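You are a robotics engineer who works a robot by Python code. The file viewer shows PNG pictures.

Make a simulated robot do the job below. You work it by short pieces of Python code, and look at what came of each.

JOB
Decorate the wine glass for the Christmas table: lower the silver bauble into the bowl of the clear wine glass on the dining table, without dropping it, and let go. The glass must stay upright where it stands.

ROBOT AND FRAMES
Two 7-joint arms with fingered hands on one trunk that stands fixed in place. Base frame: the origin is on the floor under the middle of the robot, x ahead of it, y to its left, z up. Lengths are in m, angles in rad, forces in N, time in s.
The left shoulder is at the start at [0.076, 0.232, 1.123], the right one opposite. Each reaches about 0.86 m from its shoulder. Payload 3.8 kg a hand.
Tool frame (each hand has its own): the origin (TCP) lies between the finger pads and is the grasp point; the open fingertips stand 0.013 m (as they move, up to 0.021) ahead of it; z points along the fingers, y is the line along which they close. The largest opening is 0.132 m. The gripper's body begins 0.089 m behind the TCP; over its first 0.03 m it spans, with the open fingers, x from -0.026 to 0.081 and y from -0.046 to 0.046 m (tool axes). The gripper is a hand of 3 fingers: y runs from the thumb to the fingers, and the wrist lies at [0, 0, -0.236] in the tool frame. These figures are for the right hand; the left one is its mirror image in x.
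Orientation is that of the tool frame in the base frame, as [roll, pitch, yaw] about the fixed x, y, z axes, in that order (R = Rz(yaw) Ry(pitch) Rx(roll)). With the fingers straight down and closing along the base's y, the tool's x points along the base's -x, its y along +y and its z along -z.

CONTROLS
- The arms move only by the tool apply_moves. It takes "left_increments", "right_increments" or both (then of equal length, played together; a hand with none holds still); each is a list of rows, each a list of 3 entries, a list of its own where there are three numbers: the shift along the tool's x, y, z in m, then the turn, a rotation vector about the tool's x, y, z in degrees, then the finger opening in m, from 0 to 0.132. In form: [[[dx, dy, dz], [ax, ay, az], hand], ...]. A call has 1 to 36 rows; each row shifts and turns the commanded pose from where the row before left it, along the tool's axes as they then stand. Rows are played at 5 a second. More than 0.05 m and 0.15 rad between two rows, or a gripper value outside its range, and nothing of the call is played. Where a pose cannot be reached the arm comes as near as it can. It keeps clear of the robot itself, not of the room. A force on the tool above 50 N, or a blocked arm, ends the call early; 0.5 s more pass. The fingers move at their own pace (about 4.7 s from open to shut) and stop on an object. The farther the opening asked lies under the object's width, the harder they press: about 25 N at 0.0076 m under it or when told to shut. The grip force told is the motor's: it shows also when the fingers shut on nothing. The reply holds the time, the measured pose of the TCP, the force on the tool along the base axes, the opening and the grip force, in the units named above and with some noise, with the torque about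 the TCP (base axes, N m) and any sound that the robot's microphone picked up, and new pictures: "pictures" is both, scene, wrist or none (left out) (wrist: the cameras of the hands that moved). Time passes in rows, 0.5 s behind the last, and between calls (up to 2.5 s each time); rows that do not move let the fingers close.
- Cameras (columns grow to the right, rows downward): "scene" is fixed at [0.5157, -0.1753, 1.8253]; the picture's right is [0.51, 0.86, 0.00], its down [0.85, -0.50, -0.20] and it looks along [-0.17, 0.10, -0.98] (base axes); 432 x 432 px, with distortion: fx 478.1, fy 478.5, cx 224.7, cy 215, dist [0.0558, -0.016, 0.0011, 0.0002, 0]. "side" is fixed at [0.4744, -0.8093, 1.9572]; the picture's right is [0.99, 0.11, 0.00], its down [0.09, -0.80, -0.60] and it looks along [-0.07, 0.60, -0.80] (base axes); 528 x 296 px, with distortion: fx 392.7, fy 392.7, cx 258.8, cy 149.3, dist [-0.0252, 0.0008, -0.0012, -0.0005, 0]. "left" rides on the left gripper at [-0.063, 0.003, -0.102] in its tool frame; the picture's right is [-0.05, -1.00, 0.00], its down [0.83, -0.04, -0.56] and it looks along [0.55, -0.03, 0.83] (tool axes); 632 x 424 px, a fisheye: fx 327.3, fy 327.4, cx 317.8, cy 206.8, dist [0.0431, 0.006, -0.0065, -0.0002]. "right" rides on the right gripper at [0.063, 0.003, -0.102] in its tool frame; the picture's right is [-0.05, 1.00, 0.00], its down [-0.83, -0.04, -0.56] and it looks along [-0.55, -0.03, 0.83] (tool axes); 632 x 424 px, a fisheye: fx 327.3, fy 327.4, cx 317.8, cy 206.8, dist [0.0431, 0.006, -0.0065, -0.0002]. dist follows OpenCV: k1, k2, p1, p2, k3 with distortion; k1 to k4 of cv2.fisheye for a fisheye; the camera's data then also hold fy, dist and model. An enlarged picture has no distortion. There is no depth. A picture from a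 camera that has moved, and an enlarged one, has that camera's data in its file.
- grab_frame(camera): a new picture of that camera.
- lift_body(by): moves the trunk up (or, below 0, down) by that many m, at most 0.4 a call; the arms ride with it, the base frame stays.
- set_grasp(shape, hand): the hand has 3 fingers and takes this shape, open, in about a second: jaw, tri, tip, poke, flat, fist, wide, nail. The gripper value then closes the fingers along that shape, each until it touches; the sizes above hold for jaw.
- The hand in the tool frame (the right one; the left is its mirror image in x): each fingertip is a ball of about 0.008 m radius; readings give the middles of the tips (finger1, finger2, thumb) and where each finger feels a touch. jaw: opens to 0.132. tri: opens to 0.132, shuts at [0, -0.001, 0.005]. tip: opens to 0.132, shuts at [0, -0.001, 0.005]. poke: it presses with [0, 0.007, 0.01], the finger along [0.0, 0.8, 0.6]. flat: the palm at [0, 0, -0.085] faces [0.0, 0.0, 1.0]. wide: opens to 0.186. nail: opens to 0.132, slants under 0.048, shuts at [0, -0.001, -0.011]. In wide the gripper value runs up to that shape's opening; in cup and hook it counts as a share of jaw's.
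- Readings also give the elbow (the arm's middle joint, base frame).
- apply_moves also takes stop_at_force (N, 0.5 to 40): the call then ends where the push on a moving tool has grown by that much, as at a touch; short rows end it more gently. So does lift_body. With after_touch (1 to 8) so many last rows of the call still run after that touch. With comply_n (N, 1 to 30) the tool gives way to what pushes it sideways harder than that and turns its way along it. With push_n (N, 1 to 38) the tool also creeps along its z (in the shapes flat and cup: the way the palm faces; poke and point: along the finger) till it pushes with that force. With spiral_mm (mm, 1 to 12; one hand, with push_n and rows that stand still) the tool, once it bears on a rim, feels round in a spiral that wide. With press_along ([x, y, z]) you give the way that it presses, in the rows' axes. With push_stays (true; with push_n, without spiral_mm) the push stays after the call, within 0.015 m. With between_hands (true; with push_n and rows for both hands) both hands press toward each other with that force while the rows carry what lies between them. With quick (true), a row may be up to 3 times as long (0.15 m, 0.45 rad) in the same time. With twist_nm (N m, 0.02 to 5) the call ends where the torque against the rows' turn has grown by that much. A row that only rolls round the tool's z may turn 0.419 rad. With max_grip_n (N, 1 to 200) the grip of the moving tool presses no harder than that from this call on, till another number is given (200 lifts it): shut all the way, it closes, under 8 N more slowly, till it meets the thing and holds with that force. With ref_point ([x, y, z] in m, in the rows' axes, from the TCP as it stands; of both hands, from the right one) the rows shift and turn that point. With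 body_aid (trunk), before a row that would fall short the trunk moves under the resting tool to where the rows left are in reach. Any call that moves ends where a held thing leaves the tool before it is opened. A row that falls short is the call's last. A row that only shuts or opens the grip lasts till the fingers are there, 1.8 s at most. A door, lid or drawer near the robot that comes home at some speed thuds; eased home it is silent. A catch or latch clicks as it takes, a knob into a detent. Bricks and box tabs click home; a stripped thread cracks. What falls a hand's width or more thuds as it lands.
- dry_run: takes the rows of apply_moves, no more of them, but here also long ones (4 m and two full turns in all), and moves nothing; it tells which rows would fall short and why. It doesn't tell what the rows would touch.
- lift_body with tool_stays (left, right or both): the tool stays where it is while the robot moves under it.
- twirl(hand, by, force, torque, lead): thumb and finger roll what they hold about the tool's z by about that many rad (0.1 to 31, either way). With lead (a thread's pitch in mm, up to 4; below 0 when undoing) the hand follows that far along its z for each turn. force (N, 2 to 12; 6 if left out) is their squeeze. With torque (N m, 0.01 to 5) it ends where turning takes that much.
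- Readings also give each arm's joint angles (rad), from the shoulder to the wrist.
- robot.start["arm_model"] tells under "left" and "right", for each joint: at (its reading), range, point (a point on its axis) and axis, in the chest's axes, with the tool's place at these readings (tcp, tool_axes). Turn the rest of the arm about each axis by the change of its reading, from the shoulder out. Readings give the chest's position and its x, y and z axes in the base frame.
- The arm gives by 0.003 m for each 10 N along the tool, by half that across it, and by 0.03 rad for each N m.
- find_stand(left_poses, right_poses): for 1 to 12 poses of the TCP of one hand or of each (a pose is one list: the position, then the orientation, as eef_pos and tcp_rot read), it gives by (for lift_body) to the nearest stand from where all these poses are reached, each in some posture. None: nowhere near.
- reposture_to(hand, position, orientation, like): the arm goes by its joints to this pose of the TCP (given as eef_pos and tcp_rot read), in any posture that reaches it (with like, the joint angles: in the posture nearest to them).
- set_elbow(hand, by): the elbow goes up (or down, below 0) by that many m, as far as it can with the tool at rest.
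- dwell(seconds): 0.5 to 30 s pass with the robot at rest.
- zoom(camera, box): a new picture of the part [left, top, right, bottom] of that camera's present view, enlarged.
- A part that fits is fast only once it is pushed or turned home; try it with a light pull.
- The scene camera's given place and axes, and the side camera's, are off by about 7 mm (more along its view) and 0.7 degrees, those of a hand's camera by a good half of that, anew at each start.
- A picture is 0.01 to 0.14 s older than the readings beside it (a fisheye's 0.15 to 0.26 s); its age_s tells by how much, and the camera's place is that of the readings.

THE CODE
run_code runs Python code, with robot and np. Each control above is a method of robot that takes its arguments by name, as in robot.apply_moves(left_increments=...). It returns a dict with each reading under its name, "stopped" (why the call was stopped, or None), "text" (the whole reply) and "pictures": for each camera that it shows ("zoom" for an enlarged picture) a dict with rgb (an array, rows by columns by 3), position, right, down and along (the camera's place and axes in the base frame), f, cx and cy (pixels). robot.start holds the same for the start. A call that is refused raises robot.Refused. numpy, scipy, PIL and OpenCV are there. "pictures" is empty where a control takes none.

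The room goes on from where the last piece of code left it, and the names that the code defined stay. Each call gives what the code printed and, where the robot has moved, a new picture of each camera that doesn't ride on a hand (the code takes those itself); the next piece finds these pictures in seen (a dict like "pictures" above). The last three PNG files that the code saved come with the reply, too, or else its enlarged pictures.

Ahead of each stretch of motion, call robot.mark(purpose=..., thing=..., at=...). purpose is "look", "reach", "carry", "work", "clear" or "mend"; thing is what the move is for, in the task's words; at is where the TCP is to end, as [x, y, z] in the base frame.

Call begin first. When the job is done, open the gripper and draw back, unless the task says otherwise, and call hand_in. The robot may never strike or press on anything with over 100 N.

Request:
begin()

```text
The code runs in /workdir/runs/start0.
clock: 0.0
left_eef_pos: [0.3709, 0.0307, 1.165]
left_tcp_rot: [3.141, 0.001, -3.14]
left_force: [0.0, 0.6, -0.6]
left_torque: [0.0, -0.02, -0.02]
left_width: 0.132
left_gripper_force: 0.1
left_shape: jaw
left_fingertips: [[-0.0119, 0.0739, 0.005], [0.0118, 0.0737, 0.0047], [-0.0004, -0.0754, 0.0043]]
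left_joint angles: [2.398, 0.843, -1.051, 1.703, -0.99, 1.92, 0.005]
left_elbow: [0.3498, 0.3038, 1.2871]
right_eef_pos: [0.2846, -0.2405, 1.2393]
right_tcp_rot: [3.141, 0.001, 3.141]
right_force: [0.3, -0.1, 0.1]
right_torque: [0.01, 0.01, 0.01]
right_width: 0.1316
right_gripper_force: 0.0
right_shape: jaw
right_fingertips: [[0.0124, 0.0745, 0.0051], [-0.0115, 0.0741, 0.0054], [-0.0005, -0.075, 0.0051]]
right_joint angles: [0.511, 2.47, 0.688, 1.758, -0.482, 1.895, 2.4]
right_elbow: [0.0897, -0.4308, 1.3566]
trunk travel left (down, up): [-0.404, 0.077]
chest position: [0.0315, -0.0002, 1.105]
chest axes: [[0.9189, -0.0002, -0.3946], [0.0002, 1.0, 0.0], [0.3946, -0.0001, 0.9189]]
at 0 s; pictures: scene, side
```

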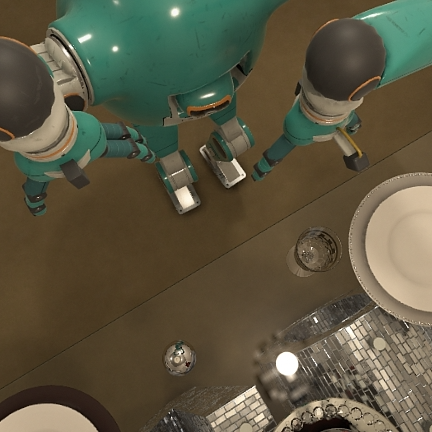

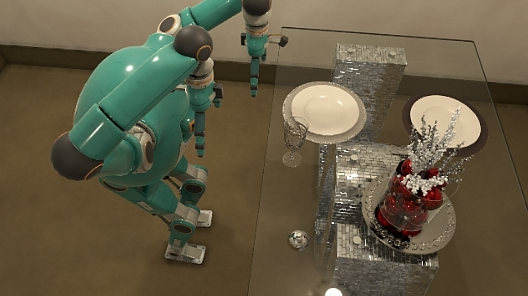

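```python
from PIL import Image
print(robot.start.keys())
print(robot.start['arm_model'])
Z={}
Z['sb']=robot.zoom(camera='scene',box=[144,322,216,394])['pictures']['zoom']
Z['sg']=robot.zoom(camera='scene',box=[275,212,355,292])['pictures']['zoom']
Z['db']=robot.zoom(camera='side',box=[272,215,322,265])['pictures']['zoom']
Z['dg']=robot.zoom(camera='side',box=[260,108,330,178])['pictures']['zoom']
for k,v in Z.items():
    print(k,v['rgb'].shape,{a:b for a,b in v.items() if a!='rgb'})
    Image.fromarray(v['rgb']).save(k+'.png')
def cat(ks,fn,H=700):
    ims=[Image.fromarray(Z[k]['rgb']) for k in ks]
    W=sum(i.width for i in ims); im=Image.new('RGB',(W,max(i.height for i in ims)))
    x=0
    for i in ims: im.paste(i,(x,0)); x+=i.width
    im.save(fn)
cat(['sb','db'],'b.png'); cat(['sg','dg'],'g.png')
```

```text
dict_keys(['stopped', 'text', 'clock', 'left_eef_pos', 'left_tcp_rot', 'left_force', 'left_torque', 'left_width', 'left_gripper_force', 'left_shape', 'left_fingertips', 'left_joint angles', 'left_elbow', 'right_eef_pos', 'right_tcp_rot', 'right_force', 'right_torque', 'right_width', 'right_gripper_force', 'right_shape', 'right_fingertips', 'right_joint angles', 'right_elbow', 'trunk travel left (down, up)', 'chest position', 'chest axes', 'pictures', 'arm_model'])
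{'left': {'at': [2.39878, 0.84247, -1.05121, 1.70414, -0.98995, 1.91951, 0.00524], 'range': [[-1.15192, 2.96706], [-0.40143, 2.56563], [-2.56563, 2.56563], [0.03491, 2.51327], [-2.86234, 2.86234], [-2.00713, 2.00713], [-3.00197, 3.00197]], 'point': [[0.02, 0.1739, 0.0], [0.0338, 0.2324, 0.0338], [0.0898, 0.2621, 0.1069], [0.2187, 0.3045, 0.2897], [0.2222, 0.2204, 0.3432], [0.194, 0.0303, 0.4064], [0.2157, 0.0303, 0.3558]], 'axis': [[0.0, -0.9553, -0.2955], [-0.7366, -0.1999, 0.6461], [-0.5792, -0.3068, -0.7552], [0.8128, -0.2886, -0.5061], [0.1392, 0.9397, -0.3123], [0.9189, -0.005, 0.3943], [-0.3944, 0.0003, 0.919]], 'slides': [False, False, False, False, False, False, False], 'tcp': [0.2872, 0.0302, 0.1892], 'tool_axes': [[-0.919, -0.0001, -0.3944], [0.0, 1.0, -0.0003], [0.3944, -0.0003, -0.919]]}, 'right': {'at': [0.51086, 2.47051, 0.68714, 1.75842, -0.48241, 1.89578, 2.39965], 'range': [[-1.15192, 2.96706], [-0.40143, 2.56563], [-2.56563, 2.56563], [0.03491, 2.51327], [-2.86234, 2.86234], [-2.00713, 2.00713], [-3.00197, 3.00197]], 'point': [[0.02, -0.1739, 0.0], [0.03, -0.2421, 0.0025], [0.0033, -0.3044, 0.0716], [-0.0466, -0.4321, 0.2532], [-0.0083, -0.381, 0.3298], [0.0853, -0.2397, 0.4404], [0.107, -0.2397, 0.3899]], 'axis': [[0.0, -0.9553, 0.2955], [-0.8723, -0.1445, -0.467], [-0.2759, -0.6432, 0.7143], [-0.8654, 0.4897, 0.1066], [0.4625, 0.6983, 0.5463], [-0.6771, 0.676, -0.2909], [0.3948, 0.0001, -0.9188]], 'slides': [False, False, False, False, False, False, False], 'tcp': [0.1786, -0.2397, 0.2233], 'tool_axes': [[-0.9188, 0.0003, -0.3948], [0.0003, 1.0, 0.0002], [0.3948, 0.0001, -0.9188]]}}
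sb (432, 432, 3) {'position': array([ 0.5157, -0.1753,  1.8253]), 'right': array([0.5072, 0.8618, 0.    ]), 'down': array([ 0.8452, -0.4974, -0.1956]), 'along': array([-0.1686,  0.0992, -0.9807]), 'f': 2880.5, 'cx': 483.8, 'cy': -638.7, 'age_s': 0.07}
sg (432, 432, 3) {'position': array([ 0.5157, -0.1753,  1.8253]), 'right': array([0.5072, 0.8618, 0.    ]), 'down': array([ 0.8452, -0.4974, -0.1956]), 'along': array([-0.1686,  0.0992, -0.9807]), 'f': 2590.4, 'cx': -271.4, 'cy': 16.3, 'age_s': 0.07}
db (296, 528, 3) {'position': array([ 0.4744, -0.8093,  1.9572]), 'right': array([0.9937, 0.1117, 0.    ]), 'down': array([ 0.0894, -0.7954, -0.5995]), 'along': array([-0.067 ,  0.5957, -0.8004]), 'f': 2306.9, 'cx': 38.7, 'cy': -386.5, 'age_s': 0.089}
dg (296, 528, 3) {'position': array([ 0.4744, -0.8093,  1.9572]), 'right': array([0.9937, 0.1117, 0.    ]), 'down': array([ 0.0894, -0.7954, -0.5995]), 'along': array([-0.067 ,  0.5957, -0.8004]), 'f': 1658.5, 'cx': 110.8, 'cy': 174.6, 'age_s': 0.089}
at 0 s; pictures: dg.png, b.png, g.png
```

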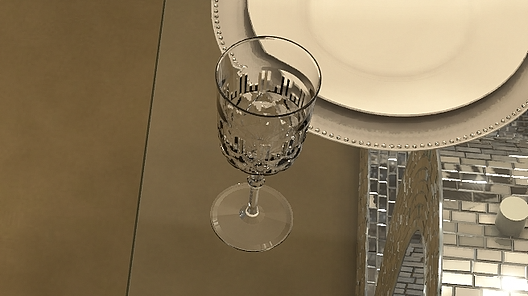

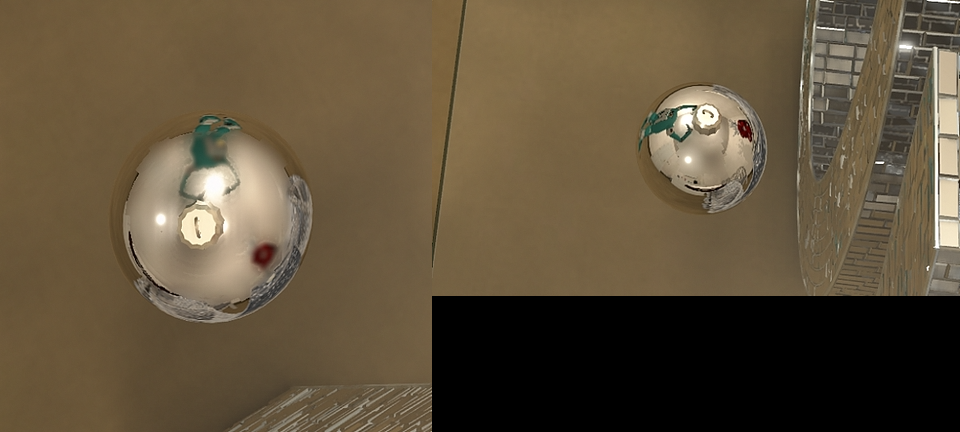

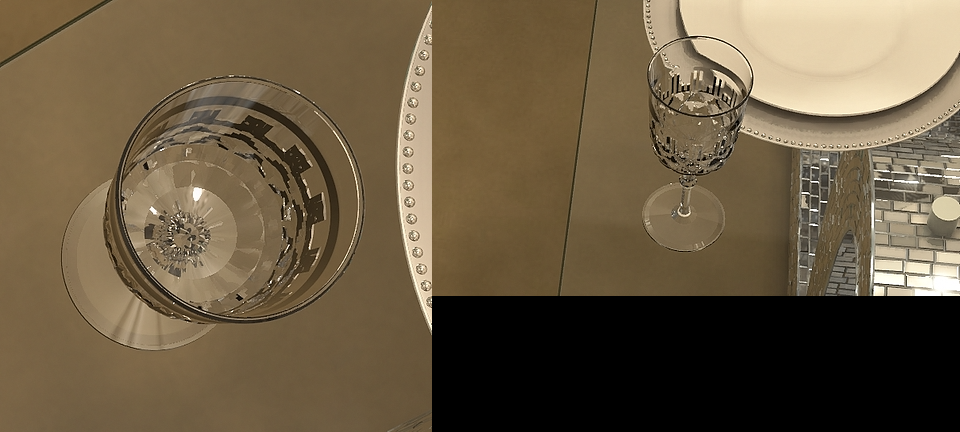

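```python
def ray(p,u,v):
    d=p['along']+p['right']*(u-p['cx'])/p['f']+p['down']*(v-p['cy'])/p['f']
    return np.array(p['position']),d/np.linalg.norm(d)
def tri(*rs):
    A=np.zeros((3,3));b=np.zeros(3)
    for o,d in rs:
        M=np.eye(3)-np.outer(d,d);A+=M;b+=M@o
    x=np.linalg.solve(A,b)
    return x,[np.linalg.norm(np.cross(x-o,d)) for o,d in rs]
def proj(p,X):
    d=np.array(X)-p['position'];z=d@p['along']
    return np.array([p['cx']+p['f']*(d@p['right'])/z,p['cy']+p['f']*(d@p['down'])/z]).T
b,e=tri(ray(Z['sb'],211,217),ray(Z['db'],702-432,147.5));print('ball',b,e)
print('r',104/2880*((b-Z['sb']['position'])@Z['sb']['along']),66/2307*((b-Z['db']['position'])@Z['db']['along']))
print('cap',tri(ray(Z['sb'],201,225),ray(Z['db'],706.5-432,117)))
g,e=tri(ray(Z['sg'],240,198.5),ray(Z['dg'],268.5,77));print('rim',g,e)
print('r',124/2590*((g-Z['sg']['position'])@Z['sg']['along']),53/1658.5*((g-Z['dg']['position'])@Z['dg']['along']))
f,e=tri(ray(Z['sg'],149,262),ray(Z['dg'],251.5,217));print('foot',f,e)
print('r',88/2590*((f-Z['sg']['position'])@Z['sg']['along']),42/1658.5*((f-Z['dg']['position'])@Z['dg']['along']))
Z['dg2']=robot.zoom(camera='side',box=[270,113,320,170])['pictures']['zoom']
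Z['db2']=robot.zoom(camera='side',box=[284,226,312,254])['pictures']['zoom']
Image.fromarray(Z['dg2']['rgb']).crop((130,0,400,296)).resize((810,888),Image.LANCZOS).save('a.png')
Image.fromarray(Z['db2']['rgb']).crop((110,0,410,296)).resize((900,888),Image.LANCZOS).save('b.png')
Z['l']=robot.grab_frame(camera='left')['pictures']['left']
Z['r']=robot.grab_frame(camera='right')['pictures']['right']
cat(['l','r'],'c.png')
print({a:b for a,b in Z['l'].items() if a!='rgb'})
```

```text
ball [ 0.54372788 -0.30027274  0.82616923] [np.float64(0.005103887279609454), np.float64(0.005103887279609572)]
r 0.03476506030254579 0.034440716706764095
cap (array([ 0.54307447, -0.29973017,  0.86232947]), [np.float64(0.005084919202321452), np.float64(0.0050849192023214845)])
rim [0.50539953 0.02386194 0.98092344] [np.float64(0.002647425374453377), np.float64(0.0026474253744533786)]
r 0.040674566732883305 0.04076539994515512
foot [0.50583195 0.02242034 0.79678446] [np.float64(0.003576573745499086), np.float64(0.003576573745498841)]
r 0.03499419567807089 0.036014562278849374
{'position': array([0.4321, 0.0322, 1.2683]), 'right': array([ 0.0528, -0.9987, -0.    ]), 'down': array([-0.8307, -0.044 ,  0.555 ]), 'along': array([-0.5543, -0.0292, -0.8319]), 'f': 327.3, 'cx': 317.8, 'cy': 206.8, 'fy': 327.4, 'dist': array([ 0.0431,  0.006 , -0.0065, -0.0002]), 'model': 'fisheye', 'age_s': 0.206}
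at 0 s; pictures: a.png, b.png, c.png
```

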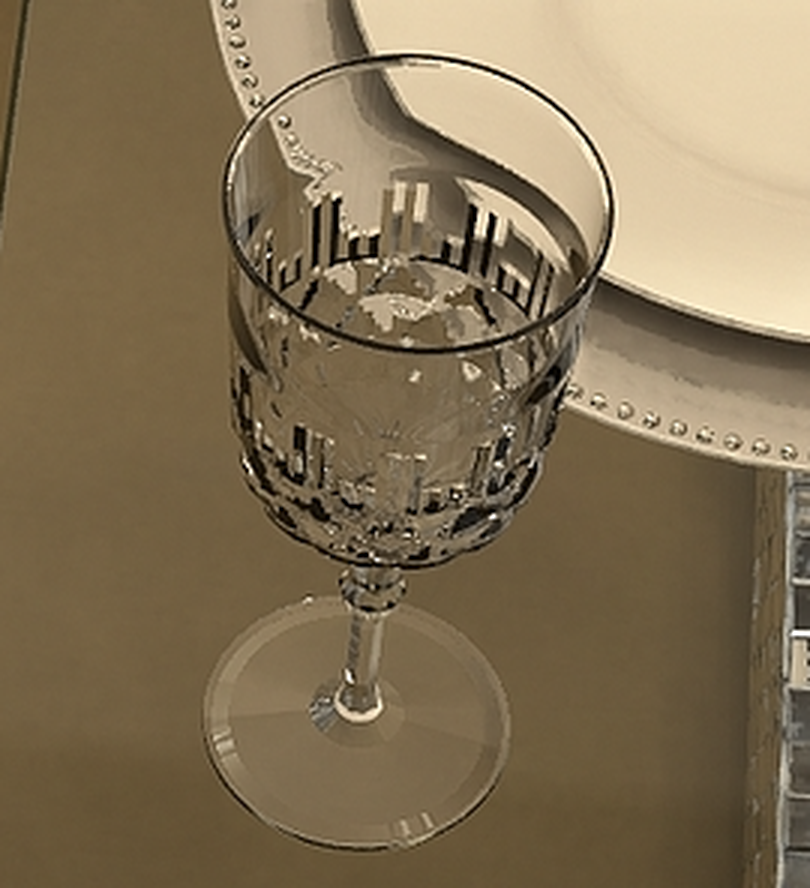

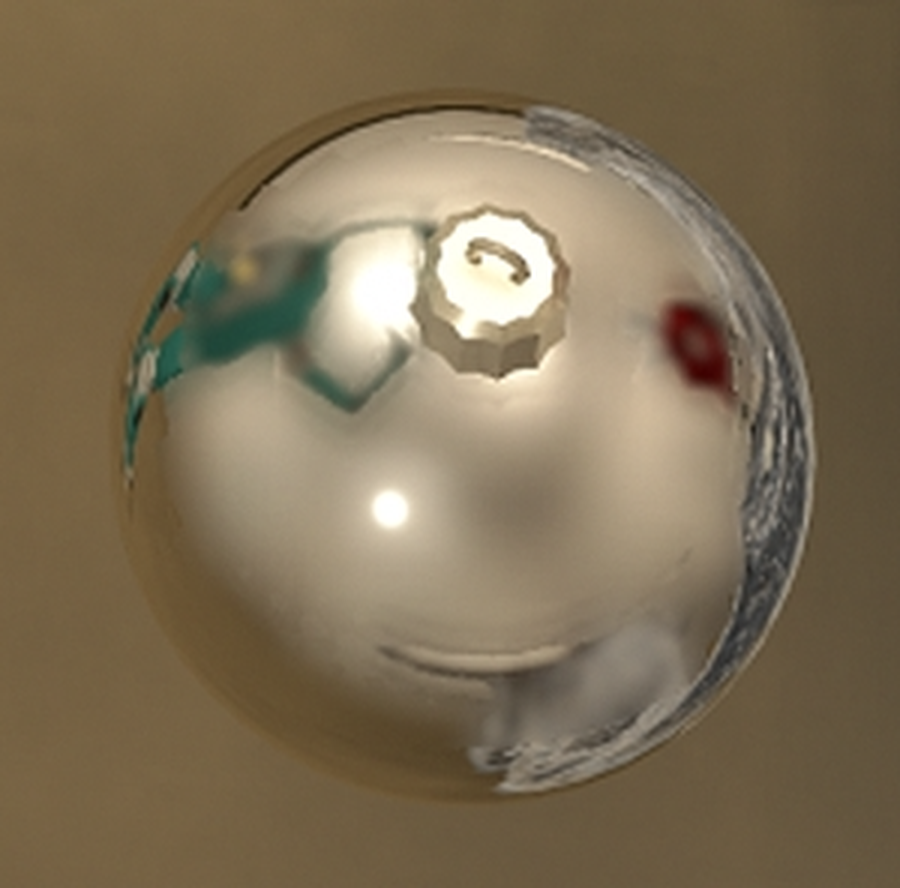

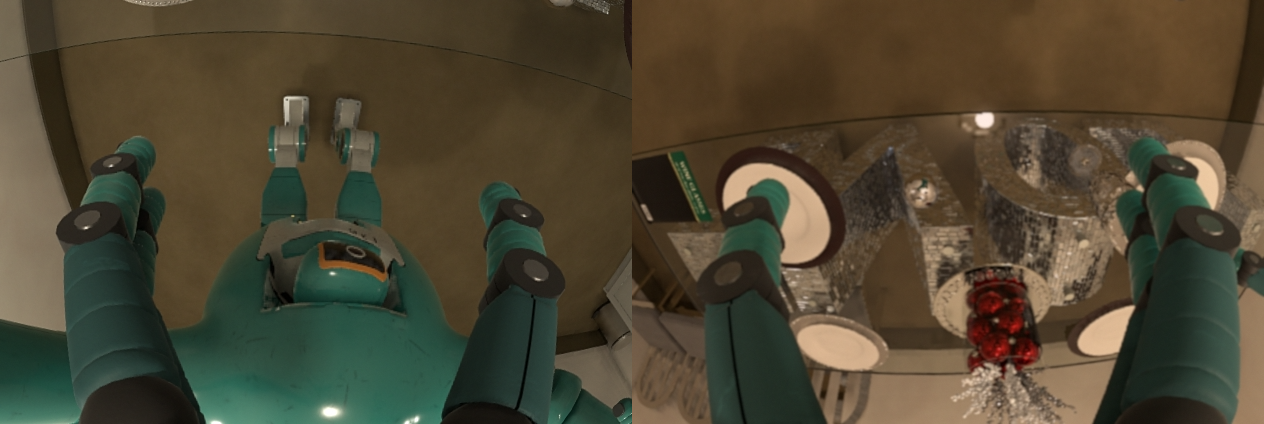

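```python
Z['rb']=robot.zoom(camera='right',box=[240,156,345,226])['pictures']['zoom']
Z['rg']=robot.zoom(camera='right',box=[420,130,570,230])['pictures']['zoom']
cat(['rb','rg'],'a.png')
Z['h1']=robot.zoom(camera='side',box=[150,0,330,170])['pictures']['zoom']
Z['h2']=robot.zoom(camera='scene',box=[0,70,170,240])['pictures']['zoom']
cat(['h1','h2'],'b.png')
for k in ['rb','rg']: print({a:b for a,b in Z[k].items() if a!='rgb'})
Z['sc']=robot.zoom(camera='scene',box=[160,338,200,378])['pictures']['zoom']
Image.fromarray(Z['sc']['rgb']).resize((864,864),Image.LANCZOS).save('c.png')
```

```text
{'position': array([ 0.2201, -0.2359,  1.3426]), 'right': array([5.110e-02, 9.987e-01, 2.000e-04]), 'down': array([ 0.8299, -0.0425,  0.5564]), 'along': array([ 0.5557, -0.0283, -0.8309]), 'f': 1929.8, 'cx': 469.7, 'cy': 411.6, 'age_s': 0.195}
{'position': array([ 0.2201, -0.2359,  1.3426]), 'right': array([5.110e-02, 9.987e-01, 2.000e-04]), 'down': array([ 0.8299, -0.0425,  0.5564]), 'along': array([ 0.5557, -0.0283, -0.8309]), 'f': 999.7, 'cx': -321.8, 'cy': 417.9, 'age_s': 0.195}
at 0 s; pictures: a.png, b.png, c.png
```

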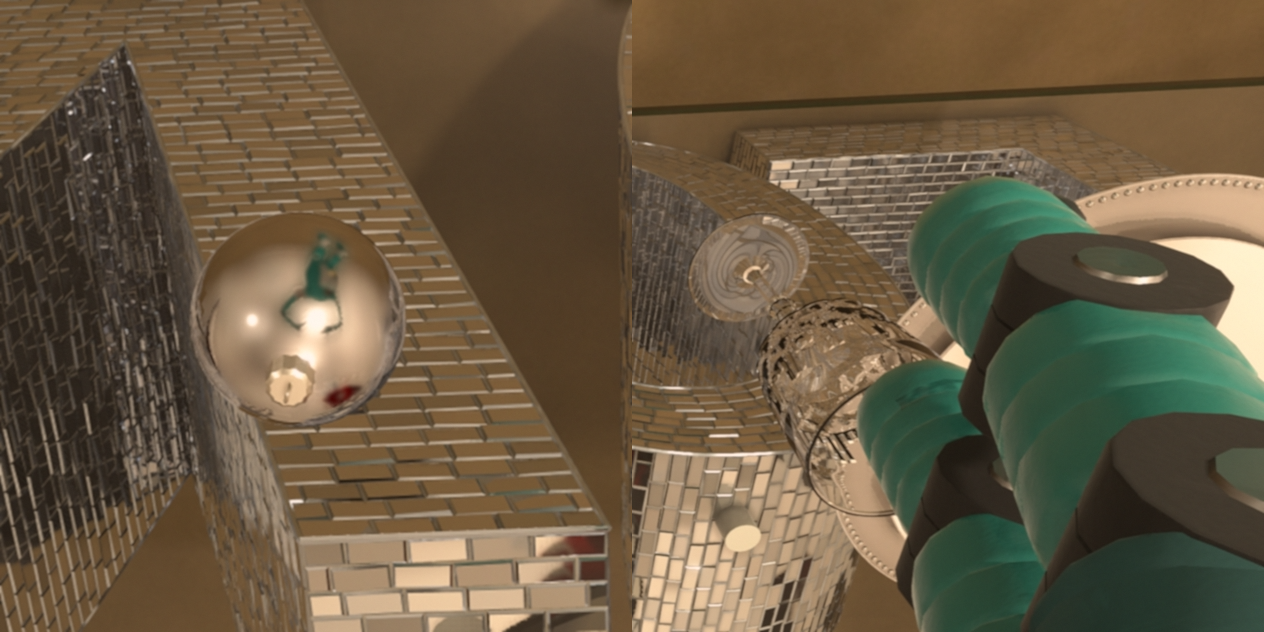

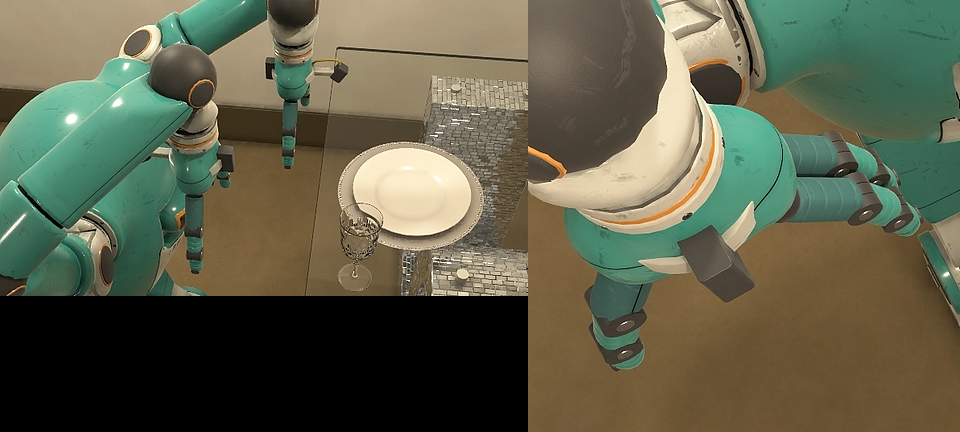

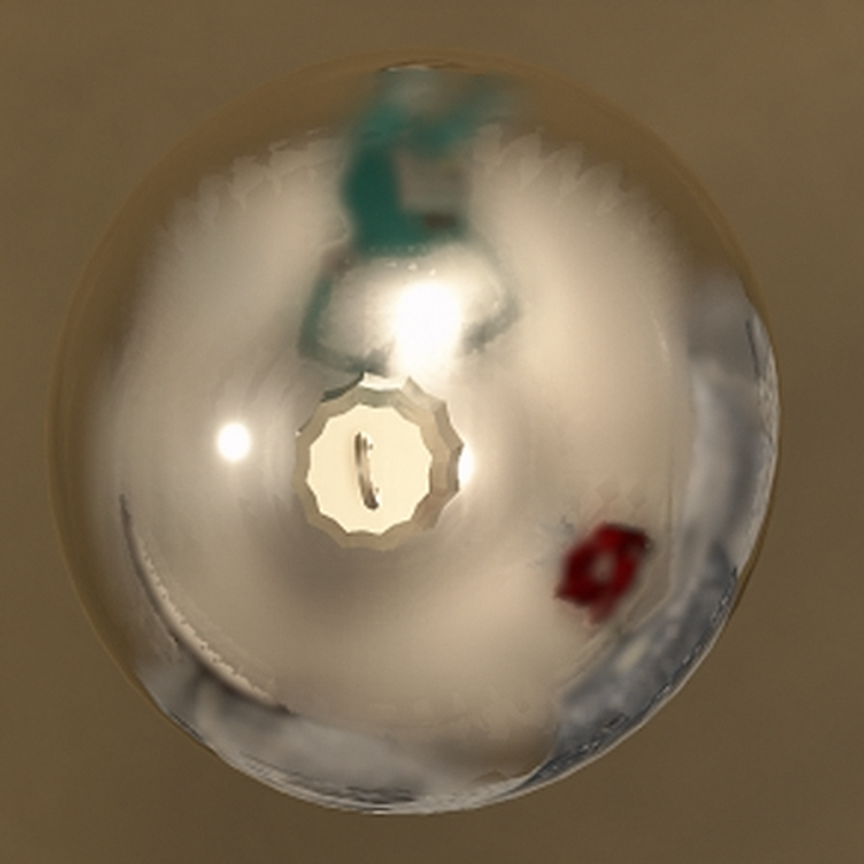

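```python
from scipy.spatial.transform import Rotation as Rot
from scipy.interpolate import CubicSpline
print(tri(ray(Z['sb'],211,217),ray(Z['db'],702-432,147.5),ray(Z['rb'],298.5,318)))
print(tri(ray(Z['sb'],211,217),ray(Z['rb'],298.5,318)))
print(tri(ray(Z['db'],702-432,147.5),ray(Z['rb'],298.5,318)))
print('foot',tri(ray(Z['sg'],149,262),ray(Z['dg'],251.5,217),ray(Z['rg'],749-632,268)))
S={'last':robot.start}
def Rof(h): return Rot.from_euler('xyz',S['last'][h+'_tcp_rot']).as_matrix()
def Pof(h): return np.array(S['last'][h+'_eef_pos'])
R0=np.diag([-1.,1,-1])
def bez(P,n):
    P=np.array(P,float);from math import comb
    k=len(P)-1;t=np.linspace(0,1,400)
    C=sum(comb(k,i)*((1-t)**(k-i)*t**i)[:,None]*P[i] for i in range(k+1))
    s=np.r_[0,np.cumsum(np.linalg.norm(np.diff(C,axis=0),axis=1))]
    u=np.linspace(0,1,n+1);u=(1-np.cos(np.pi*u))/2*s[-1]
    return np.stack([np.interp(u,s,C[:,j]) for j in range(3)],1)
def rows(pts,w):
    d=np.diff(pts,axis=0)@R0
    w=np.broadcast_to(w,len(d))
    return [[list(map(float,x)),[0,0,0],float(k)] for x,k in zip(d,w)]
p0=Pof('right');l0=Pof('left')
pre=np.array([0.542,-0.303,0.935])
rr=rows(bez([p0,[0.54,-0.303,1.10],pre],20),0.03)
lr=rows(bez([l0,[0.31,0.25,1.18]],20),0.132)
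print(robot.dry_run(right_increments=rr,left_increments=lr)['text'])
full=rows(np.array([p0,pre,[0.542,-0.303,0.87],[0.535,-0.25,1.08],[0.505,0.022,1.08],[0.505,0.022,0.96]]),0.03)
fl=rows(np.array([l0]+[[0.31,0.25,1.18]]*5),0.132)
print(robot.dry_run(right_increments=full,left_increments=fl)['text'])
print(robot.dry_run(right_increments=full)['text'])
```

```text
(array([ 0.54137678, -0.30164126,  0.81506356]), [np.float64(0.007820562767458357), np.float64(0.006334220887540197), np.float64(0.008058803679878115)])
(array([ 0.55005922, -0.307672  ,  0.78831071]), [np.float64(0.0024028611134627223), np.float64(0.0024028611134629084)])
(array([ 0.53504105, -0.30241073,  0.82178669]), [np.float64(0.005369751767531804), np.float64(0.00536975176753171)])
foot (array([0.50431165, 0.02644612, 0.780063  ]), [np.float64(0.005089042038334781), np.float64(0.006896729454449601), np.float64(0.006606096927577926)])
every row is in reach
left fingertips at the last pose, as now bent (base frame): [[0.322, 0.324, 1.176], [0.298, 0.324, 1.176], [0.31, 0.175, 1.177]]
right fingertips at the last pose, as now bent (base frame): [[0.529, -0.228, 0.931], [0.553, -0.228, 0.931], [0.541, -0.377, 0.932]]
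right hand would fall short: row 3, 4, 5 (row 3: joint 2 at its end (1 is at the shoulder); short by 0.051 m and 0.0 rad; another posture of the arm reaches the last pose; with body_aid the robot looks for a place from which the rows are in reach)
left fingertips at the last pose, as now bent (base frame): [[0.322, 0.324, 1.176], [0.298, 0.324, 1.176], [0.31, 0.175, 1.177]]
right fingertips at the last pose, as now bent (base frame): [[0.493, 0.097, 0.956], [0.517, 0.097, 0.956], [0.505, -0.052, 0.957]]
right hand would fall short: row 3, 4, 5 (row 3: joint 2 at its end (1 is at the shoulder); short by 0.051 m and 0.0 rad; another posture of the arm reaches the last pose; with body_aid the robot looks for a place from which the rows are in reach)
right fingertips at the last pose, as now bent (base frame): [[0.493, 0.097, 0.956], [0.517, 0.097, 0.956], [0.505, -0.052, 0.957]]
at 0 s; pictures: scene, side
```

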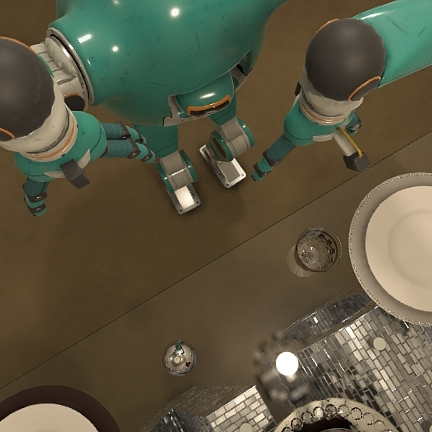

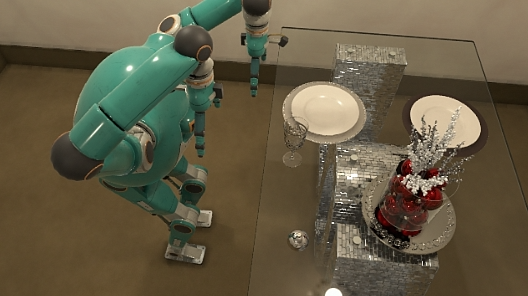

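```python
from scipy.optimize import least_squares
np.set_printoptions(precision=4,suppress=True,linewidth=160)
def fk(q,h='right',rd=None):
    rd=rd or S['last']
    m=robot.start['arm_model'][h]
    R=np.eye(3);t=np.zeros(3);pts=[]
    for i in range(7):
        p=np.array(m['point'][i]);a=np.array(m['axis'][i]);a=a/np.linalg.norm(a)
        pts.append(R@p+t)
        Ri=Rot.from_rotvec(a*(q[i]-m['at'][i])).as_matrix()
        t=R@(p-Ri@p)+t;R=R@Ri
    C=np.array(rd['chest axes']).T;c=np.array(rd['chest position'])
    return c+C@(R@np.array(m['tcp'])+t), C@R@np.array(m['tool_axes']).T, np.array(pts)@C.T+c
q0=np.array(robot.start['right_joint angles'])
print(fk(q0))
rg=np.array(robot.start['arm_model']['right']['range'])
def ik(p,R,qs,w=0.003):
    def f(q):
        x,Rr,_=fk(q)
        return np.r_[x-p,0.3*Rot.from_matrix(Rr@R.T).as_rotvec(),w*(q-qs)]
    s=least_squares(f,np.clip(qs,rg[:,0]+0.11,rg[:,1]-0.11),bounds=(rg[:,0]+0.1,rg[:,1]-0.1))
    return s.x,np.linalg.norm(s.fun[:6])
rng=np.random.default_rng(0)
for p in [[0.505,0.022,1.07],[0.542,-0.303,0.95]]:
    print(p)
    for i in range(25):
        q,e=ik(np.array(p),R0,rng.uniform(rg[:,0],rg[:,1]),0.001)
        if e<1e-3: print(q,fk(q)[2][3])
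```

```text
(array([ 0.2837, -0.2397,  1.24  ]), array([[-1.0001,  0.0002,  0.0013],
       [ 0.0002,  1.    ,  0.0018],
       [-0.0013,  0.0018, -1.0001]]), array([[ 0.0498, -0.1741,  1.0971],
       [ 0.06  , -0.2423,  1.0955],
       [ 0.0627, -0.3046,  1.1695],
       [ 0.0885, -0.4324,  1.356 ],
       [ 0.1538, -0.3814,  1.4113],
       [ 0.2834, -0.2401,  1.4763],
       [ 0.2835, -0.24  ,  1.4213]]))
[0.505, 0.022, 1.07]
[ 2.8671  0.4718 -2.3325  1.277  -0.3729  1.2849  2.3387] [ 0.2866 -0.174   1.3638]
[ 2.1742  0.5663 -1.0605  1.2826 -1.4103  1.9071  2.8229] [ 0.3897 -0.2341  1.2035]
[ 2.1743  0.5664 -1.0606  1.2824  1.7314 -1.9071 -0.319 ] [ 0.3897 -0.2341  1.2036]
[ 2.1743  0.5665 -1.0605  1.2826  1.7314 -1.9071 -0.3188] [ 0.3897 -0.2342  1.2036]
[ 2.1743  0.5665 -1.0606  1.2825  1.7314 -1.9071 -0.3188] [ 0.3897 -0.2342  1.2036]
[ 2.1742  0.5664 -1.0605  1.2825  1.7313 -1.9071 -0.3189] [ 0.3897 -0.2342  1.2036]
[ 2.867   0.472  -2.3322  1.2773 -0.3733  1.2848  2.339 ] [ 0.2866 -0.1741  1.3638]
[0.542, -0.303, 0.95]
[ 2.4577 -0.0493  2.1542  1.593   1.2533  1.4255  0.6316] [ 0.3446 -0.0808  1.2203]
[ 1.4999  1.1853 -0.6801  1.5852 -1.6489  1.9071  2.2734] [ 0.3079 -0.4625  1.0902]
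[2.5528 0.0262 2.3127 1.5889 1.1276 1.3036 0.6818] [ 0.3382 -0.0943  1.2527]
[ 1.732   1.3107 -1.0752  1.5953  1.6729 -1.6986 -0.8702] [ 0.2977 -0.4706  1.1454]
[ 1.7528  1.3172 -1.1075  1.5959  1.6851 -1.6838 -0.8718] [ 0.297  -0.4706  1.1494]
[ 1.4998  1.1854 -0.68    1.5854 -1.6489  1.9071  2.2735] [ 0.3079 -0.4625  1.0902]
[ 2.1846 -0.1563  1.7412  1.5998  1.5209  1.7297  0.5751] [ 0.3575 -0.0726  1.1378]
[ 2.0117 -0.1639  1.4906  1.6004  1.6726  1.9071  0.5799] [ 0.3629 -0.0832  1.0909]
[ 2.0543 -0.1659  1.5524  1.6005  1.6345  1.8636  0.576 ] [ 0.3618 -0.0796  1.1022]
[ 2.3957  1.3127 -2.0567  1.5955  2.0259 -1.2988 -0.984 ] [ 0.2856 -0.4416  1.2537]
[ 2.6363  0.1187  2.4656  1.5847 -2.158  -1.1855 -2.389 ] [ 0.3313 -0.1141  1.2831]
[ 1.9517  1.3545 -1.4039  1.6005 -1.353   1.5576  2.2493] [ 0.2921 -0.4673  1.1838]
at 0 s; pictures: none, as the robot has not moved
```

```python
for tgt in [[0.52,-0.303,1.0]]:
  for seed in [[1.75,1.32,-1.1,1.6,-1.45,1.68,2.27],[1.95,1.35,-1.40,1.60,-1.35,1.56,2.25],[2.3,1.35,-1.9,1.60,-1.15,1.36,2.2]]:
    qa,e=ik(np.array(tgt),R0,np.array(seed),0.001);print(qa,e,fk(qa)[2][3])
    for t in np.linspace(0,1,7):
        x,R,P=fk(q0+(qa-q0)*t);print('   ',x,R[:,2],P[3])
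# branch B
q=q0.copy()
for p in list(bez([p0,[0.54,-0.303,1.10],pre],5))+list(bez([pre,[0.54,-0.3,1.07],[0.505,0.022,1.07]],5)):
    q,e=ik(p,R0,q,0.001);print(p,q,round(e,4),fk(q)[2][3])
print(robot.find_stand(right_poses=[[0.542,-0.303,0.86,np.pi,0,np.pi],[0.505,0.022,1.07,np.pi,0,np.pi]]))
```

```text
[ 1.8231  1.3697 -1.0661  1.6502 -1.3893  1.7782  2.3088] 5.931243773195398e-07 [ 0.2858 -0.4766  1.1697]
    [ 0.2837 -0.2397  1.24  ] [ 0.0013  0.0018 -1.0001] [ 0.0885 -0.4324  1.356 ]
    [ 0.3176 -0.3164  1.2296] [ 0.0955  0.1187 -0.9884] [ 0.077  -0.4826  1.3121]
    [ 0.3532 -0.3728  1.192 ] [ 0.13    0.2091 -0.9693] [ 0.0888 -0.5193  1.2615]
    [ 0.395  -0.3961  1.1371] [ 0.11    0.2617 -0.9589] [ 0.1227 -0.5383  1.2143]
    [ 0.4404 -0.3849  1.0797] [ 0.0557  0.256  -0.9652] [ 0.173  -0.5371  1.1796]
    [ 0.4831 -0.3485  1.0315] [ 0.0035  0.1708 -0.9854] [ 0.2308 -0.5159  1.1639]
    [ 0.52  -0.303  1.   ] [ 0.      0.     -1.0001] [ 0.2858 -0.4766  1.1697]
[ 2.0295  1.4102 -1.3645  1.6552 -1.2995  1.6581  2.2812] 6.014355633106684e-07 [ 0.2772 -0.4743  1.2024]
    [ 0.2837 -0.2397  1.24  ] [ 0.0013  0.0018 -1.0001] [ 0.0885 -0.4324  1.356 ]
    [ 0.3188 -0.3166  1.2293] [ 0.1006  0.1386 -0.9853] [ 0.073  -0.4826  1.3124]
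    [ 0.3561 -0.3714  1.19  ] [ 0.1374  0.2461 -0.9595] [ 0.0838 -0.5193  1.2622]
    [ 0.3999 -0.3902  1.1334] [ 0.1144  0.3084 -0.9444] [ 0.1187 -0.5378  1.2176]
    [ 0.4456 -0.3739  1.0754] [ 0.0542  0.3007 -0.9523] [ 0.1704 -0.5356  1.1892]
    [ 0.4861 -0.3375  1.0284] [-0.001   0.1994 -0.98  ] [ 0.2273 -0.5134  1.1837]
    [ 0.52  -0.303  1.   ] [-0.      0.     -1.0001] [ 0.2772 -0.4743  1.2024]
[ 2.3973  1.4003 -1.8813  1.6539 -1.1498  1.4701  2.2134] 6.443271762086068e-07 [ 0.2658 -0.4596  1.2541]
    [ 0.2837 -0.2397  1.24  ] [ 0.0013  0.0018 -1.0001] [ 0.0885 -0.4324  1.356 ]
    [ 0.3211 -0.3184  1.2281] [ 0.1083  0.1852 -0.9768] [ 0.0676 -0.4853  1.3095]
    [ 0.3631 -0.3688  1.1837] [ 0.1445  0.3316 -0.9324] [ 0.0799 -0.5229  1.2566]
    [ 0.4118 -0.3747  1.1222] [ 0.108   0.4126 -0.9045] [ 0.121  -0.5388  1.2148]
    [ 0.4574 -0.345   1.0631] [ 0.0318  0.3953 -0.9181] [ 0.1775 -0.5311  1.198 ]
    [ 0.4919 -0.3099  1.0186] [-0.0235  0.2556 -0.9666] [ 0.2315 -0.5026  1.2121]
    [ 0.52  -0.303  1.   ] [-0.      0.     -1.0001] [ 0.2658 -0.4596  1.2541]
[ 0.2846 -0.2405  1.2393] [ 0.4922  2.4601  0.7117  1.7568 -0.4917  1.9017  2.4098] 0.0 [ 0.0918 -0.4343  1.3542]
[ 0.3189 -0.2489  1.2198] [ 0.4066  2.4608  0.6895  1.7406 -0.5579  1.8405  2.3423] 0.0 [ 0.1072 -0.433   1.3526]
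[ 0.4047 -0.2698  1.1617] [ 0.0991  2.4656  0.739   1.6477 -0.7172  1.6946  2.2107] 0.0 [ 0.1583 -0.429   1.3391]
[ 0.4948 -0.2918  1.0703] [-0.4578  2.4656  1.0789  1.4763 -0.9651  1.5876  2.1416] 0.0 [ 0.2314 -0.4319  1.2847]
[ 0.5377 -0.3021  0.9751] [-1.0205  2.4656  1.5683  1.4291 -1.2693  1.5474  2.1609] 0.0061 [ 0.2678 -0.4479  1.2056]
[ 0.542 -0.303  0.935] [-1.0519  2.4656  1.494   1.4587 -1.2747  1.434   2.1599] 0.0096 [ 0.2688 -0.45    1.198 ]
[ 0.542 -0.303  0.935] [-1.0519  2.4656  1.494   1.4587 -1.2747  1.434   2.1599] 0.0096 [ 0.2688 -0.45    1.198 ]
[ 0.5407 -0.2956  0.971 ] [-1.0277  2.4656  1.5702  1.4462 -1.2738  1.5287  2.1759] 0.0106 [ 0.268  -0.4482  1.2044]
[ 0.5324 -0.2257  1.0339] [-0.8638  2.4656  1.5704  1.5638 -1.1919  1.5651  2.3336] 0.0388 [ 0.261  -0.441   1.2329]
[ 0.5195 -0.1107  1.0627] [-0.7549  2.4656  1.5705  1.7586 -1.1177  1.4405  2.547 ] 0.0977 [ 0.2537 -0.4367  1.2512]
[ 0.509  -0.0147  1.0695] [-0.7083  2.4656  1.5704  1.8887 -1.0858  1.2932  2.6792] 0.155 [ 0.25   -0.435   1.2587]
[0.505 0.022 1.07 ] [-0.6971  2.4656  1.5705  1.9318 -1.0798  1.2336  2.7218] 0.1785 [ 0.249  -0.4346  1.2605]
{'stopped': None, 'text': 'by: 0.0', 'by': 0.0, 'pictures': {}}
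at 0 s; pictures: scene, side
```

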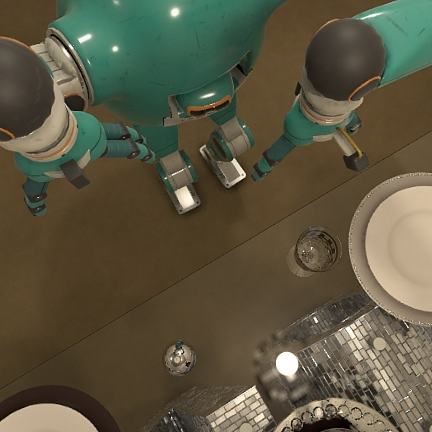

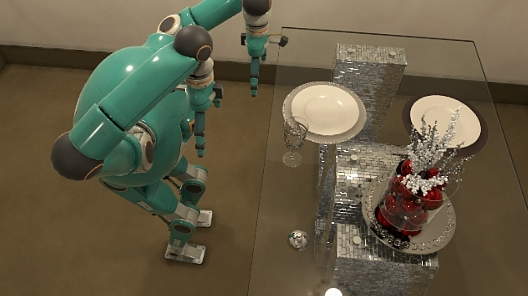

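```python
robot.mark(purpose='reach',thing='silver bauble',at=[0.54,-0.305,0.86])
r=robot.reposture_to(hand='right',position=[0.525,-0.303,0.99],orientation=[np.pi,0,np.pi],like=[2.03,1.40,-1.36,1.65,-1.30,1.66,2.28])
S['last']=r;print(r['text'])
Z['r1']=robot.grab_frame(camera='right')['pictures']['right']
Image.fromarray(Z['r1']['rgb']).save('a.png')
```

```text
clock: 3.9
left_eef_pos: [0.3708, 0.0307, 1.1654]
left_tcp_rot: [3.141, 0.001, -3.14]
left_force: [-0.8, -0.4, 0.1]
left_torque: [-0.03, 0.02, -0.02]
left_width: 0.132
left_gripper_force: 0.0
left_shape: jaw
left_fingertips: [[-0.0119, 0.0739, 0.005], [0.0118, 0.0737, 0.0047], [-0.0004, -0.0754, 0.0043]]
left_joint angles: [2.396, 0.843, -1.052, 1.705, -0.991, 1.918, 0.005]
left_elbow: [0.3467, 0.3051, 1.2827]
right_eef_pos: [0.5254, -0.3032, 0.9902]
right_tcp_rot: [3.141, -0.001, 3.139]
right_force: [0.1, 1.1, 1.2]
right_torque: [0.03, 0.01, -0.01]
right_width: 0.1316
right_gripper_force: 0.1
right_shape: jaw
right_fingertips: [[0.0124, 0.0745, 0.0051], [-0.0115, 0.0741, 0.0054], [-0.0005, -0.075, 0.0051]]
right_joint angles: [1.974, 1.393, -1.323, 1.641, -1.326, 1.656, 2.279]
right_elbow: [0.2845, -0.4733, 1.1941]
trunk travel left (down, up): [-0.404, 0.077]
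chest position: [0.0317, 0.0003, 1.1069]
chest axes: [[0.9197, 0.0, -0.3925], [0.0, 1.0, -0.0001], [0.3925, 0.0001, 0.9197]]
at 4 s; pictures: scene, side, a.png
```

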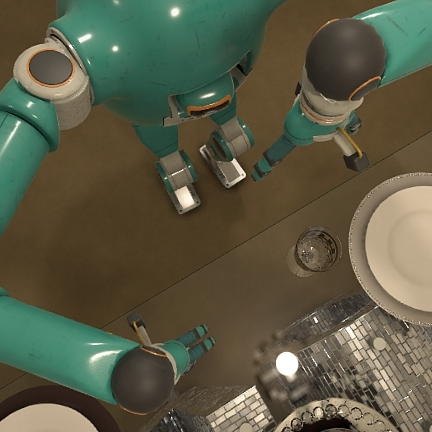

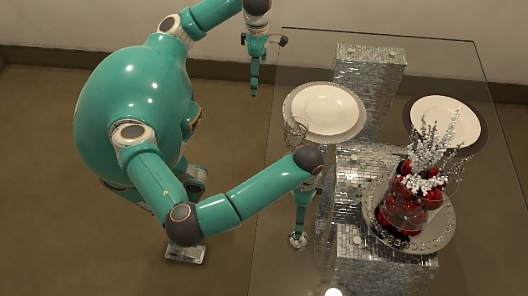

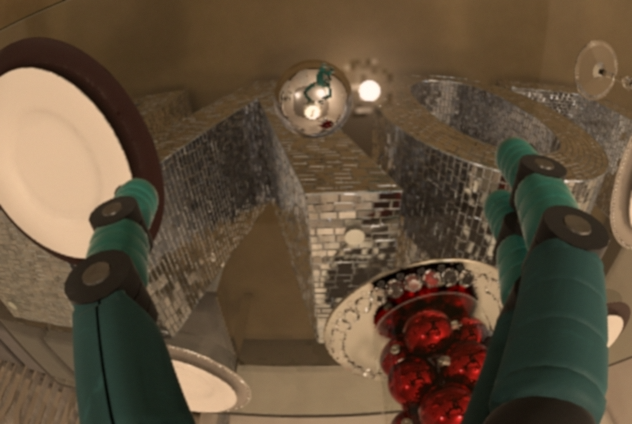

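```python
Z['rb1']=robot.zoom(camera='right',box=[261,45,367,151])['pictures']['zoom']
Z['t1']=robot.zoom(camera='right',box=[80,150,186,256])['pictures']['zoom']
Z['f1']=robot.zoom(camera='right',box=[465,128,571,234])['pictures']['zoom']
Z['ft1']=robot.zoom(camera='right',box=[552,30,632,110])['pictures']['zoom']
cat(['rb1','ft1'],'a.png');cat(['t1','f1'],'b.png')
for k in ['rb1','t1','f1','ft1']: print({a:b for a,b in Z[k].items() if a!='rgb'})
tips=Pof('right')+np.array(S['last']['right_fingertips'])@Rof('right').T
print(proj(Z['f1'],tips[:2]),proj(Z['t1'],tips[2]))
S['rd1']=S['last']
```

```text
{'position': array([ 0.4618, -0.2996,  1.0925]), 'right': array([0.0536, 0.9985, 0.0019]), 'down': array([ 0.8306, -0.0456,  0.5549]), 'along': array([ 0.5542, -0.0282, -0.8319]), 'f': 1731.4, 'cx': 337.9, 'cy': 929.7, 'age_s': 0.172}
{'position': array([ 0.4618, -0.2996,  1.0925]), 'right': array([0.0536, 0.9985, 0.0019]), 'down': array([ 0.8306, -0.0456,  0.5549]), 'along': array([ 0.5542, -0.0282, -0.8319]), 'f': 1413.2, 'cx': 1229.1, 'cy': 335.7, 'age_s': 0.172}
{'position': array([ 0.4618, -0.2996,  1.0925]), 'right': array([0.0536, 0.9985, 0.0019]), 'down': array([ 0.8306, -0.0456,  0.5549]), 'along': array([ 0.5542, -0.0282, -0.8319]), 'f': 1312.3, 'cx': -628.7, 'cy': 445.4, 'age_s': 0.172}
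{'position': array([ 0.4618, -0.2996,  1.0925]), 'right': array([0.0536, 0.9985, 0.0019]), 'down': array([ 0.8306, -0.0456,  0.5549]), 'along': array([ 0.5542, -0.0282, -0.8319]), 'f': 957.7, 'cx': -833.3, 'cy': 899.9, 'age_s': 0.172}
[[203.0233 217.3869]
 [124.3271 441.0851]] [391.7382 302.7498]
at 4 s; pictures: a.png, b.png
```

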